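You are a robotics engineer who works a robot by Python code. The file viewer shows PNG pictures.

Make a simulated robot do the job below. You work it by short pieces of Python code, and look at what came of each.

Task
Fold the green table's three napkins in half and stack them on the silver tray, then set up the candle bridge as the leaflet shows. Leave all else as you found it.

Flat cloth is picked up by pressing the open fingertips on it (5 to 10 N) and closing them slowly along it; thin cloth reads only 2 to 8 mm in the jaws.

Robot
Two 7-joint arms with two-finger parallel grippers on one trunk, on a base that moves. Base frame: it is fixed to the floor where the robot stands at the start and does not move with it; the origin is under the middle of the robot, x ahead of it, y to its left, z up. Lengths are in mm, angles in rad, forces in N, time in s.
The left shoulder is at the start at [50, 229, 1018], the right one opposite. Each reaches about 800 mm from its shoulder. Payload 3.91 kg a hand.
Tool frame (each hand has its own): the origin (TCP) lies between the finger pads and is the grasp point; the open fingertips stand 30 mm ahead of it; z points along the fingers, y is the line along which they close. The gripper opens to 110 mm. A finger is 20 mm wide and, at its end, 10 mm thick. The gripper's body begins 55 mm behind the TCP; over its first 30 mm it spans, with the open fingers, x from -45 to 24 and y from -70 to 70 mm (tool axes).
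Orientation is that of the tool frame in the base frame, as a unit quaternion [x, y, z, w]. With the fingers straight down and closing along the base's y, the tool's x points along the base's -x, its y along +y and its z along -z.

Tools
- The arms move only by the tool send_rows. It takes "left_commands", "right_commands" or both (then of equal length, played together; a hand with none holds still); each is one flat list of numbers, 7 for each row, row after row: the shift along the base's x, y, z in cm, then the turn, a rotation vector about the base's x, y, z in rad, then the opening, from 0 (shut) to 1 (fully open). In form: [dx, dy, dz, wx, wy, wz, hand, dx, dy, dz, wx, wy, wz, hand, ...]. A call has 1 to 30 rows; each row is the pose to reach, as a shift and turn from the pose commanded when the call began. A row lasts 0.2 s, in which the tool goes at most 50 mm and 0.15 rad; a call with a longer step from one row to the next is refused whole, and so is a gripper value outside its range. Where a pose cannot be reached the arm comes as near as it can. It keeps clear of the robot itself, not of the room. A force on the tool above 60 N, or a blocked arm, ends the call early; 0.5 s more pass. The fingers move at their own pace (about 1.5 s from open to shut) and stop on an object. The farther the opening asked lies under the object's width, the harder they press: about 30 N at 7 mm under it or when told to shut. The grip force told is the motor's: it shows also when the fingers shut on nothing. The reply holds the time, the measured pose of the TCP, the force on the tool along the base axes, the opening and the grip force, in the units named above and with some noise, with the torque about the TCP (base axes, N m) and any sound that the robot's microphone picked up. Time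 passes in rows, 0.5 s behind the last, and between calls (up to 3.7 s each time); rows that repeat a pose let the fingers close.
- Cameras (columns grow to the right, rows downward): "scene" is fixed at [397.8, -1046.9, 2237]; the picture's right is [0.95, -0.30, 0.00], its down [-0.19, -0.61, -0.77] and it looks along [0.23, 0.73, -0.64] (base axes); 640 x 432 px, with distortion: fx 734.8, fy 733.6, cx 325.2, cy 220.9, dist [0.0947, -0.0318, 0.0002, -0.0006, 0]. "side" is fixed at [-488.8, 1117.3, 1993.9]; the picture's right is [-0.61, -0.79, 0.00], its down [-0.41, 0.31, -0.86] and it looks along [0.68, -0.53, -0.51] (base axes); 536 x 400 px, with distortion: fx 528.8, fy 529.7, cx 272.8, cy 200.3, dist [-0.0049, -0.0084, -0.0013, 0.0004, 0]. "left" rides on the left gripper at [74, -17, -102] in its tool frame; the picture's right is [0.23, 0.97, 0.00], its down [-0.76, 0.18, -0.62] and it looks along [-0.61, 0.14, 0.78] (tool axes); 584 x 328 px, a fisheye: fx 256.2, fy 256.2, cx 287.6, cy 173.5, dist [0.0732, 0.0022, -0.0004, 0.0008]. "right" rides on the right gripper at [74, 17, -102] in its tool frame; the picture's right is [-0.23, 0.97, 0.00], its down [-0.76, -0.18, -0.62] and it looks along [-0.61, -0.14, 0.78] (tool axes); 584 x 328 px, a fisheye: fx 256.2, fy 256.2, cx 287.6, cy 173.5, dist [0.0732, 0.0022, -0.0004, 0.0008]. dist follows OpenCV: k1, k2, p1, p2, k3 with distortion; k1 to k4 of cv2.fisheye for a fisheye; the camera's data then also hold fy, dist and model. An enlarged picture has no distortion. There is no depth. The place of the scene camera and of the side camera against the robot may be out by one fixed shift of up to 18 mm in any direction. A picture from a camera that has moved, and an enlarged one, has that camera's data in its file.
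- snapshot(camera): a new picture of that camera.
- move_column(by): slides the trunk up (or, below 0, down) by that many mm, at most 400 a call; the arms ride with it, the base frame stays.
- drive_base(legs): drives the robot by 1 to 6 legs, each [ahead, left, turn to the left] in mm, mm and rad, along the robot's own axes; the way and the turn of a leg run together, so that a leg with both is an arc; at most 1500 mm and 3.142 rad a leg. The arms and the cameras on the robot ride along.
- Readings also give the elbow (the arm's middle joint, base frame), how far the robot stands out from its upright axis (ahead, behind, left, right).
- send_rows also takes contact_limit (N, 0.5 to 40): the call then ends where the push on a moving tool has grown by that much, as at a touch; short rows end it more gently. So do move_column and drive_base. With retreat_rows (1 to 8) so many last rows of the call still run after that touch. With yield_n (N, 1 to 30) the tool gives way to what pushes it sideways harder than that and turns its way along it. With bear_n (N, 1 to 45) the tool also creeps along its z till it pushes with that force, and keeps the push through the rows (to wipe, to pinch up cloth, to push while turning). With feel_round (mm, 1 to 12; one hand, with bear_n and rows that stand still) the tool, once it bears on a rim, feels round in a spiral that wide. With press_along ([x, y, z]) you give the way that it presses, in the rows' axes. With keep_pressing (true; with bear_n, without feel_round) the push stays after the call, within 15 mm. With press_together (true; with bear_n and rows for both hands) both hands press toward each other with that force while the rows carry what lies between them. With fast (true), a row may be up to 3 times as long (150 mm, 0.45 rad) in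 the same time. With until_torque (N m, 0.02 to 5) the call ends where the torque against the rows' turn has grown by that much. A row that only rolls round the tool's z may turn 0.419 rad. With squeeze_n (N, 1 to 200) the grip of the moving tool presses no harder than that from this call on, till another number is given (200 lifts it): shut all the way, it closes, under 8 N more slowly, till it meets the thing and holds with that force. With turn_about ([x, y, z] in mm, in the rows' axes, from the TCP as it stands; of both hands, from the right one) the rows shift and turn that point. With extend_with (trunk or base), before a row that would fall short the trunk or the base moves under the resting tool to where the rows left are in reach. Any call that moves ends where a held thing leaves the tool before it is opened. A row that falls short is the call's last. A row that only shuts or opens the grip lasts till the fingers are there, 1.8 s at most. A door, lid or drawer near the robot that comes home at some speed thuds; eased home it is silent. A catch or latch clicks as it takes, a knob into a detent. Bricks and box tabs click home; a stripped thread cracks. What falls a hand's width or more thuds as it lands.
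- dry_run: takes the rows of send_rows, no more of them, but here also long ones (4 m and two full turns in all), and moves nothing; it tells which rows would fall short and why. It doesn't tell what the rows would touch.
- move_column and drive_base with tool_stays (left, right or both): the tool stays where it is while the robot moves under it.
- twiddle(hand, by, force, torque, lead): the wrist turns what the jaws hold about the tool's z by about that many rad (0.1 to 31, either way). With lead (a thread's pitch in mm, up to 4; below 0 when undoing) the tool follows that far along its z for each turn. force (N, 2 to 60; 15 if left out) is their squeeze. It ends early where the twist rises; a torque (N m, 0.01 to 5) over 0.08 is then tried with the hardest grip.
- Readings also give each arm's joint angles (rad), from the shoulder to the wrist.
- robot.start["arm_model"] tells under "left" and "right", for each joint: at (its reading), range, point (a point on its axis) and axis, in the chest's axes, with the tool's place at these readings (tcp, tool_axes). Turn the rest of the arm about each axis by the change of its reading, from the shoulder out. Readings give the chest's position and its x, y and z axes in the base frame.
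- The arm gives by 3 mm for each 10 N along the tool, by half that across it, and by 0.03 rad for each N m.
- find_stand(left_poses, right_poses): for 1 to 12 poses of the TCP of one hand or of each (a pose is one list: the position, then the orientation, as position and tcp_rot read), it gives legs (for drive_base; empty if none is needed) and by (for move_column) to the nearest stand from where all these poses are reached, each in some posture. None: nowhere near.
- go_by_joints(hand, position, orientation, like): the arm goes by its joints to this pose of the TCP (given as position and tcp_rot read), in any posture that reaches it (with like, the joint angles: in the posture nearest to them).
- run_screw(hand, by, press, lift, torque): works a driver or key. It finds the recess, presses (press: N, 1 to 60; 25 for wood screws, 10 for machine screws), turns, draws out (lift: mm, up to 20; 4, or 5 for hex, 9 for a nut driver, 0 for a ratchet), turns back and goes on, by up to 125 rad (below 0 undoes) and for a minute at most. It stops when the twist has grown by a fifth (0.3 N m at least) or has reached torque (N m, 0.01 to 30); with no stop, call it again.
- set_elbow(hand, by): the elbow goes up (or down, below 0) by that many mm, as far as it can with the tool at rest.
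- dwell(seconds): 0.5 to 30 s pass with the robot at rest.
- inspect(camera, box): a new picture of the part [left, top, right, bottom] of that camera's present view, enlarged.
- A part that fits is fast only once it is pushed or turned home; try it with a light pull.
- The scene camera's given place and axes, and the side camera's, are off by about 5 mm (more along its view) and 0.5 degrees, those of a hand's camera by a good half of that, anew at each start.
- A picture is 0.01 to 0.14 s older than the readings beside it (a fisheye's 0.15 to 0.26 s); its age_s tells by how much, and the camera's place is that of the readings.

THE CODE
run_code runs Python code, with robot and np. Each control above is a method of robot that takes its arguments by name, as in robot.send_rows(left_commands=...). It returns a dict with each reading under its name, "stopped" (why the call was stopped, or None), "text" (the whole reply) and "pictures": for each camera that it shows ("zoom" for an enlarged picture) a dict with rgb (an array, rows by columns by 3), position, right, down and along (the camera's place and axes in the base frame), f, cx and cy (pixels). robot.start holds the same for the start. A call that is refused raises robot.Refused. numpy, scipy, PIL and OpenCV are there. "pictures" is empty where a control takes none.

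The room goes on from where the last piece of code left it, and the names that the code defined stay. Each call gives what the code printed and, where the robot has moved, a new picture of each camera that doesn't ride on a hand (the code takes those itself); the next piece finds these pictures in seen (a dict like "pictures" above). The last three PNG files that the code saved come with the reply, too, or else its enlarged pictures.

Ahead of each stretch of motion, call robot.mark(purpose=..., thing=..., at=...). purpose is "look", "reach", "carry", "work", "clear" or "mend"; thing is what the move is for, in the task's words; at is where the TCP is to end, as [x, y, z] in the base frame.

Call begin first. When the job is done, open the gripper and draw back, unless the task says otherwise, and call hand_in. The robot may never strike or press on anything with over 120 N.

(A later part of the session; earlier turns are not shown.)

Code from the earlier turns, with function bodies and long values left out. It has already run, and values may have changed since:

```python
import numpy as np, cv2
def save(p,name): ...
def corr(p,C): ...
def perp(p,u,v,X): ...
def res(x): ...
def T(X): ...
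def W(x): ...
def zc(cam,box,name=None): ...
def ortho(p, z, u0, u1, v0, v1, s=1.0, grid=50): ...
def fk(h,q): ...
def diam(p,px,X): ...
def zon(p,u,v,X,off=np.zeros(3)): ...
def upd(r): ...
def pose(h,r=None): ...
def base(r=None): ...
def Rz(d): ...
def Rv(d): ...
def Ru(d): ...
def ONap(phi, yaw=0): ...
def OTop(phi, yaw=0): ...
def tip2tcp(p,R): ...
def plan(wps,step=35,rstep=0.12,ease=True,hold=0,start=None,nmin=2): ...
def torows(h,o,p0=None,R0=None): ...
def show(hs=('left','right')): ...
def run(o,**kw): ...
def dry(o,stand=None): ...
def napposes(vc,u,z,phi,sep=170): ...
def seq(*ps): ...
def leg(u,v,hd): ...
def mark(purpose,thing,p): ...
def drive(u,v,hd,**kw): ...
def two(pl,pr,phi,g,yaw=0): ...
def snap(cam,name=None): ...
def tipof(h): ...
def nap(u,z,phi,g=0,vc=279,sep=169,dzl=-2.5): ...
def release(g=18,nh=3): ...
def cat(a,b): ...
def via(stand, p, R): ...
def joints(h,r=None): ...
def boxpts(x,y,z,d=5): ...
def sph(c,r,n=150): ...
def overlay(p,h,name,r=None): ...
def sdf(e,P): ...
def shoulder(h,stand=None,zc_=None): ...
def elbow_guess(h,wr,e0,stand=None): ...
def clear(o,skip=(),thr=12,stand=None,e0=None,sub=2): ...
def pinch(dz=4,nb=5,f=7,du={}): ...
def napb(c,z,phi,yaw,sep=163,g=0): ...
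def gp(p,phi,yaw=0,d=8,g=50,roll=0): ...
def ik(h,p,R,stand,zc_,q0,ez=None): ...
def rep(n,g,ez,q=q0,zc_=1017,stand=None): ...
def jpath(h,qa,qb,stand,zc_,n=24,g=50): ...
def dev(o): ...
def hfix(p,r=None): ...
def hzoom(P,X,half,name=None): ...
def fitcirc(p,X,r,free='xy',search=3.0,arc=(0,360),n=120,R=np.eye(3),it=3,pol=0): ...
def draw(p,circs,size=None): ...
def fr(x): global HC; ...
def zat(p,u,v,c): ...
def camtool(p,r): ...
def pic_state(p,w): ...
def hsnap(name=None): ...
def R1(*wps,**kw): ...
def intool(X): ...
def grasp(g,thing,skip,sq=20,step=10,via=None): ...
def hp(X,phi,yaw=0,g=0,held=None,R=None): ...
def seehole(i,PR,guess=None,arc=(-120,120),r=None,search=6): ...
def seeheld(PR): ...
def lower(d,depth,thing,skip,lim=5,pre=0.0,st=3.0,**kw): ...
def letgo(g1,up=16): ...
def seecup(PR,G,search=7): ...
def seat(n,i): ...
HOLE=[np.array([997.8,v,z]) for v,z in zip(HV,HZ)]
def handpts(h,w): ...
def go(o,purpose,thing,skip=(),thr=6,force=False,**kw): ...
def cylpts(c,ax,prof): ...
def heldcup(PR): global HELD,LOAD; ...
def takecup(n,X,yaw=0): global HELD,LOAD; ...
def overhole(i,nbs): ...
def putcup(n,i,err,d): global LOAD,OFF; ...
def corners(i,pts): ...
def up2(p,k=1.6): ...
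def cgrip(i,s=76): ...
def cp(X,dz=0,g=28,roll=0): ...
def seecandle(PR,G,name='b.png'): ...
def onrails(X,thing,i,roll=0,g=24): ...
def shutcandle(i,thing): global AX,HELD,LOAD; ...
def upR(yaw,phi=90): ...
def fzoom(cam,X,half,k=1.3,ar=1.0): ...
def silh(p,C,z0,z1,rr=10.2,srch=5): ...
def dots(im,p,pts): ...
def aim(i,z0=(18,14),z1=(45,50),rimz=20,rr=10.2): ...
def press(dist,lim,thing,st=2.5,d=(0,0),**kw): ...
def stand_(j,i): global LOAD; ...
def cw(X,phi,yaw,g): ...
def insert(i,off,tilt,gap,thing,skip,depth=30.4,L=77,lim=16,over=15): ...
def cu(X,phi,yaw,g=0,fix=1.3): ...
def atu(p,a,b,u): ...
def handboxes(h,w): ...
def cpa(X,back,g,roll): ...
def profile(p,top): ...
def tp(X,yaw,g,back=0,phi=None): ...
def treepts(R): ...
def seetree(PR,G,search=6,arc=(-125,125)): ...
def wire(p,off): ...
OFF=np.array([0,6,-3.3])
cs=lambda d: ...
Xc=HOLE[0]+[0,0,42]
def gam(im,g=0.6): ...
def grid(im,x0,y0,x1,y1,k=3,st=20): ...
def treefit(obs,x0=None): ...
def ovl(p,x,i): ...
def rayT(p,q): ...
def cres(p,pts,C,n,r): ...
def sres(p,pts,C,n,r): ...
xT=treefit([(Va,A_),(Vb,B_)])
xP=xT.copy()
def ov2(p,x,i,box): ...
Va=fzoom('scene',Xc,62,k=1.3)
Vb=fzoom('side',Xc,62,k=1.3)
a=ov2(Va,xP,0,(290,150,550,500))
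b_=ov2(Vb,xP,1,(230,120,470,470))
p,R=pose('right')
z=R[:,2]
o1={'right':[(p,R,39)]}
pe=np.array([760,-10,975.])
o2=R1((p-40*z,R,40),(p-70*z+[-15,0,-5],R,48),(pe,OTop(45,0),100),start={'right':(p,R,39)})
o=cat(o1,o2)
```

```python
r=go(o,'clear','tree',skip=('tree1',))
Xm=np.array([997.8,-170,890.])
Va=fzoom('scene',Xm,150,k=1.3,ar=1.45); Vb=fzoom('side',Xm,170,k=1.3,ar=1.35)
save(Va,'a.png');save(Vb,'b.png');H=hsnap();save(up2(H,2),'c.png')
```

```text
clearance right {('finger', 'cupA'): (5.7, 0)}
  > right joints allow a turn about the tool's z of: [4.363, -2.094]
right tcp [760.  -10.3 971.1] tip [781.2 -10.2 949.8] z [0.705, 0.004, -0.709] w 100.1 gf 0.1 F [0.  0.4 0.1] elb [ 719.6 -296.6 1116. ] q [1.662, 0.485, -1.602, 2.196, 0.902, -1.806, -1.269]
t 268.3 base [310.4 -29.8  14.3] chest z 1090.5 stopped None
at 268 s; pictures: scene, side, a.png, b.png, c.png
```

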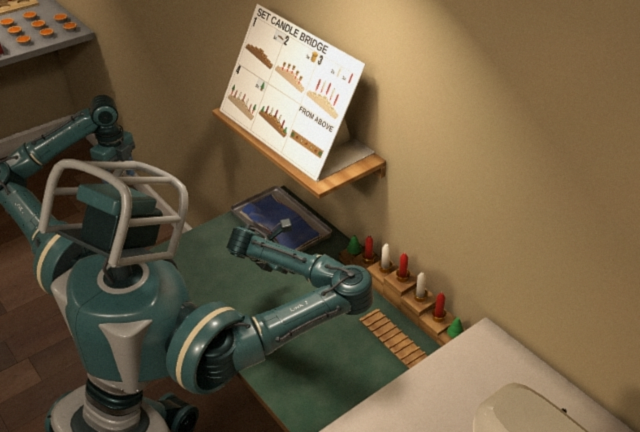

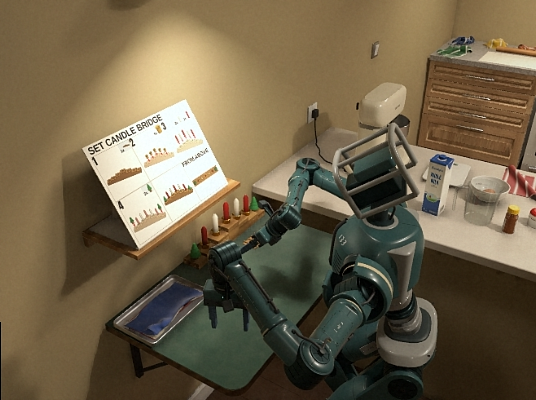

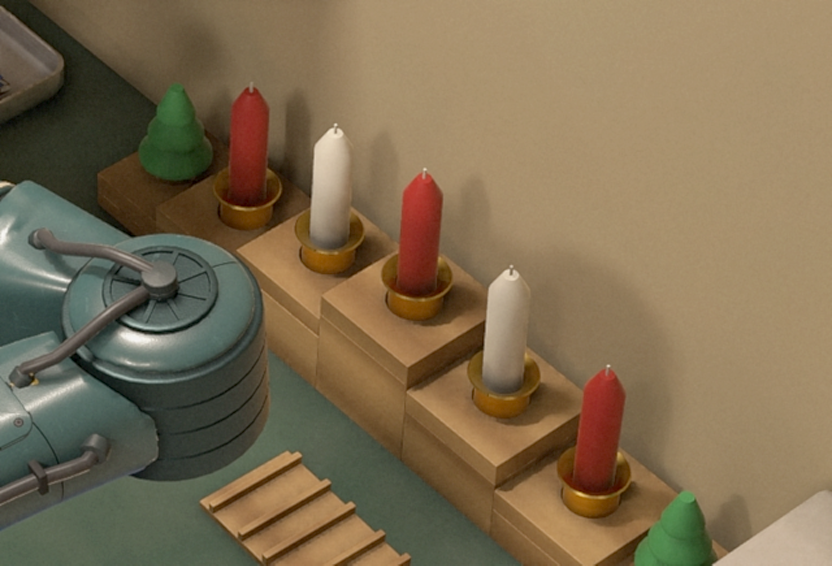

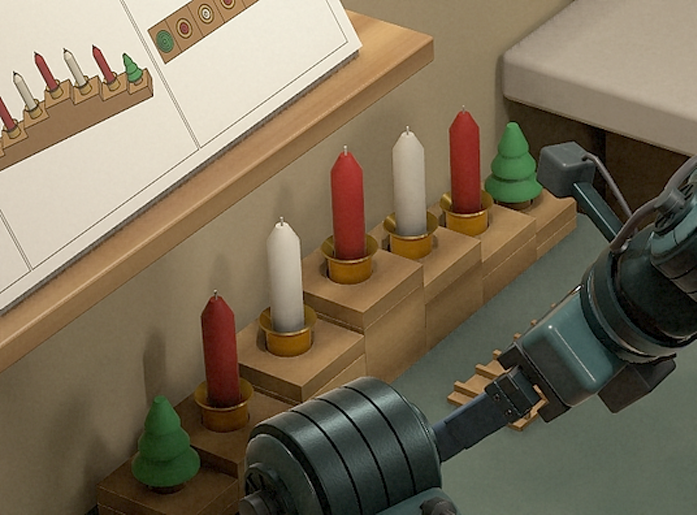

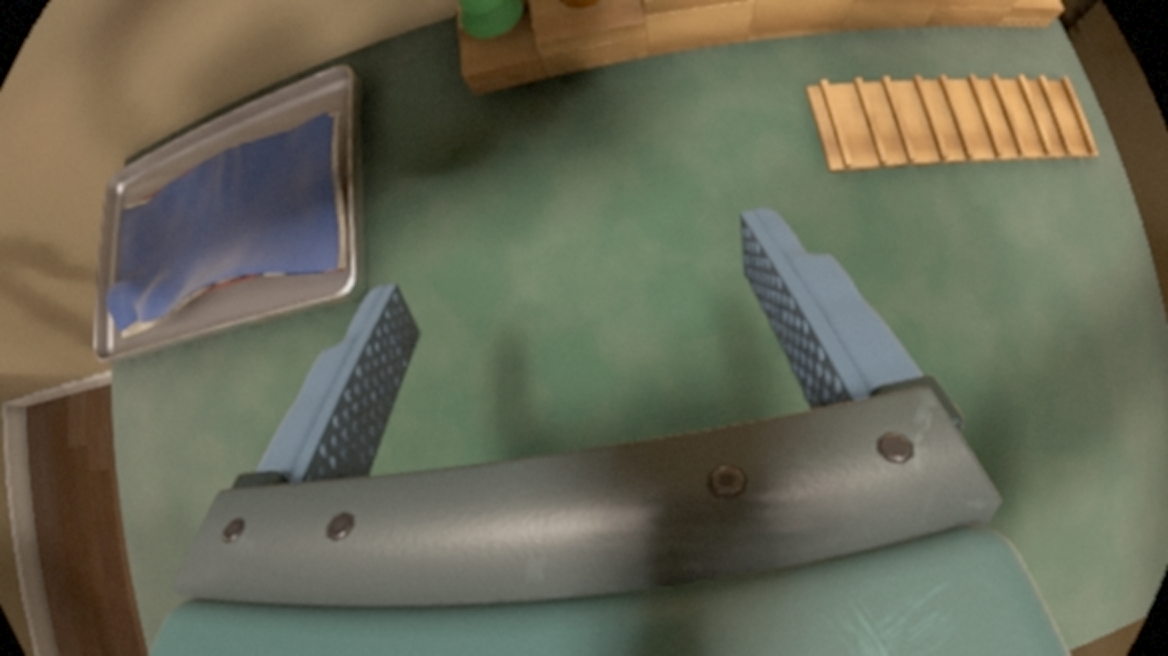

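```python
ims=[]
for cam in ('scene','side'):
    row=[]
    for i in (0,6):
        p=fzoom(cam,HOLE[i]+[0,0,30],50,k=1.0);q=dict(p);q['rgb']=gam(p['rgb'],0.7)
        im=draw(q,[(HOLE[i]+[0,0,12.3],20.75),(HOLE[i]+[0,0,62.6],4.2)])
        h,w=im.shape[:2];m=min(h,w);im=im[(h-m)//2:(h+m)//2,(w-m)//2:(w+m)//2]
        row.append(cv2.resize(im,(420,420),interpolation=cv2.INTER_AREA))
    ims.append(np.hstack(row))
save(np.vstack(ims),'a.png')
L=zc('scene',[205,0,385,185]);save(up2(L,1.8),'b.png')
t1=zc('scene',[222,178,342,262]);t2=zc('side',[105,268,215,352])
a=gam(t1['rgb'],0.7);b=gam(t2['rgb'],0.7);b=cv2.resize(b,(int(b.shape[1]*a.shape[0]/b.shape[0]),a.shape[0]))
save(np.hstack([a,b]),'c.png')
```

```text
at 268 s; pictures: a.png, b.png, c.png
```

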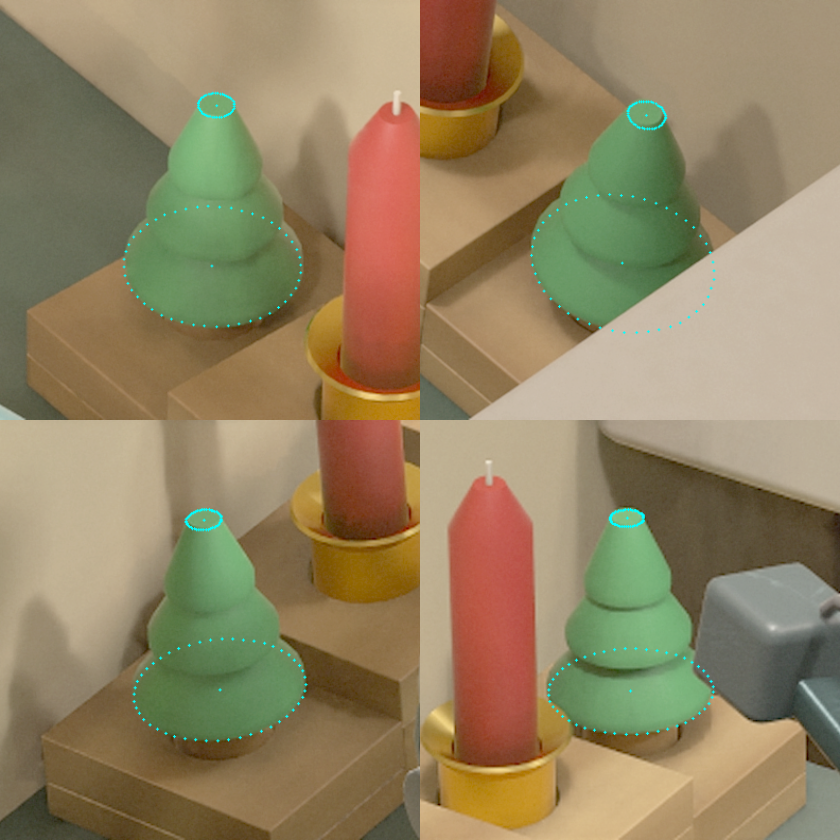

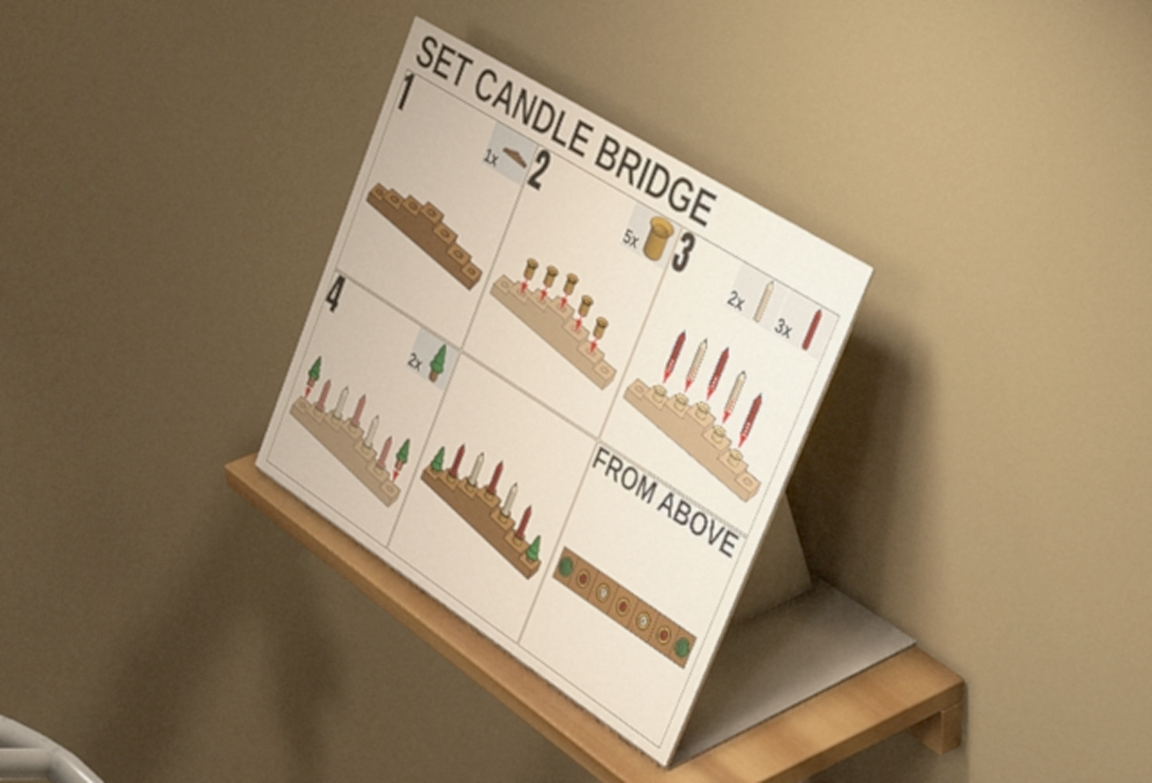

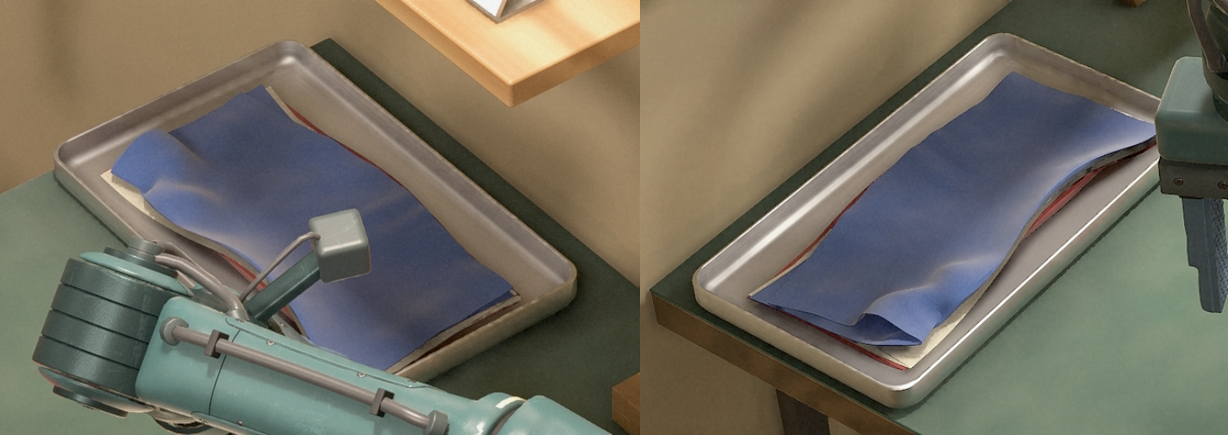

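```python
P0=robot.start['pictures']
for cam,n in (('scene','a.png'),('side','b.png')):
    a=P0[cam]['rgb'];b=robot.snapshot(camera=cam)['pictures'][cam]['rgb']
    d=np.abs(cv2.GaussianBlur(a,(3,3),0).astype(int)-cv2.GaussianBlur(b,(3,3),0)).max(2)
    d=np.repeat(np.clip(d*4,0,255).astype(np.uint8)[:,:,None],3,2)
    save(np.vstack([np.hstack([a,b]),np.hstack([d,(a//2+b//2)])]),n)
show()
```

```text
left tcp [ 539.6  435.4 1085. ] tip [ 539.5  435.2 1055. ] z [-0.006, -0.006, -1.0] w 69.7 gf 0.1 F [ 0.2 -0.1  0.4] elb [ 280.6  507.6 1142. ] q [2.445, 1.396, -1.906, 1.929, 1.918, -2.011, -0.817]
right tcp [758.8  -9.8 970.9] tip [780.   -9.7 949.7] z [0.706, 0.003, -0.708] w 100.1 gf 0.1 F [0.  0.4 0.1] elb [ 719.6 -296.6 1116. ] q [1.662, 0.485, -1.602, 2.196, 0.902, -1.806, -1.269]
t 268.3 base [310.4 -29.8  14.3] chest z 1090.5 stopped None
at 268 s; pictures: a.png, b.png
```

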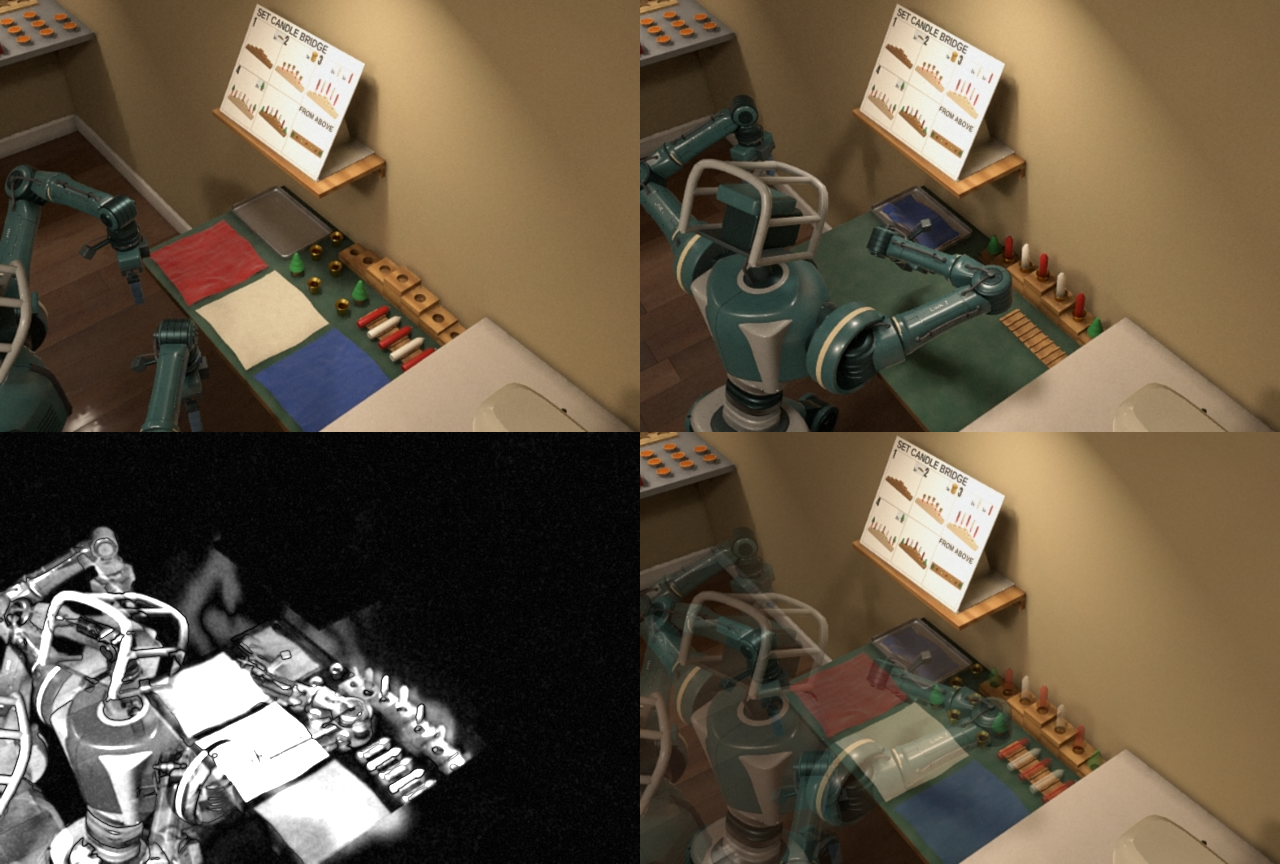

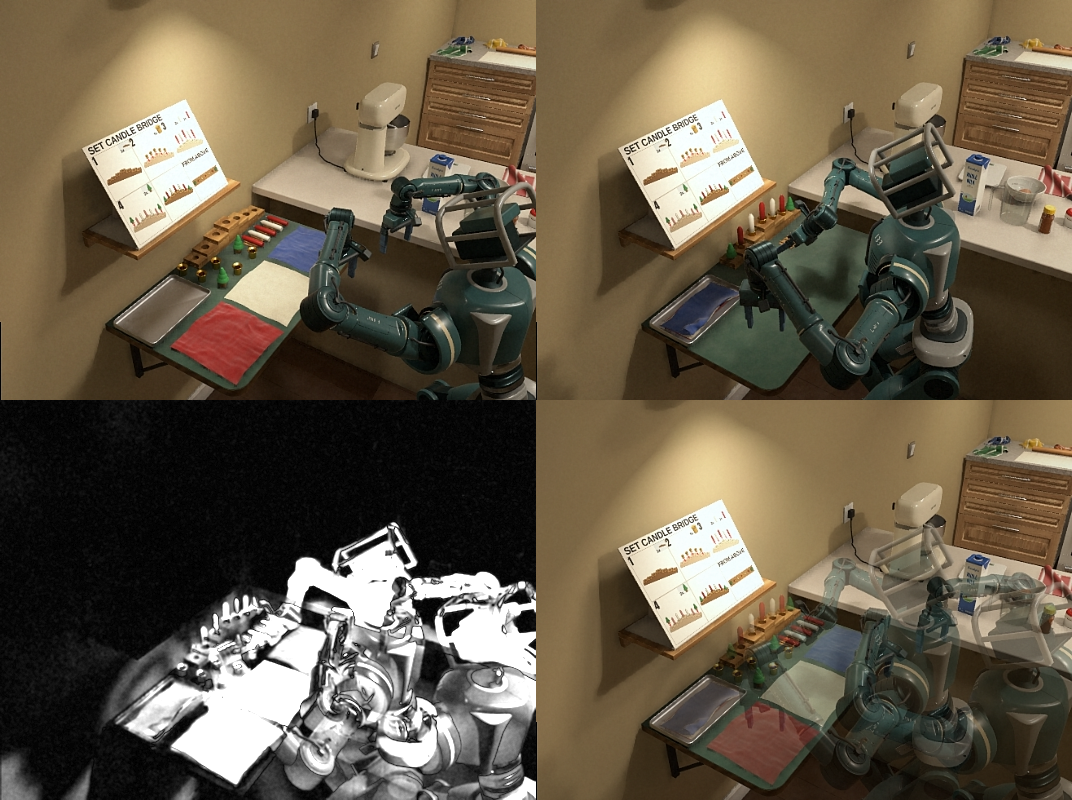

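Request:
hand_in()

```text
Handed in.
```

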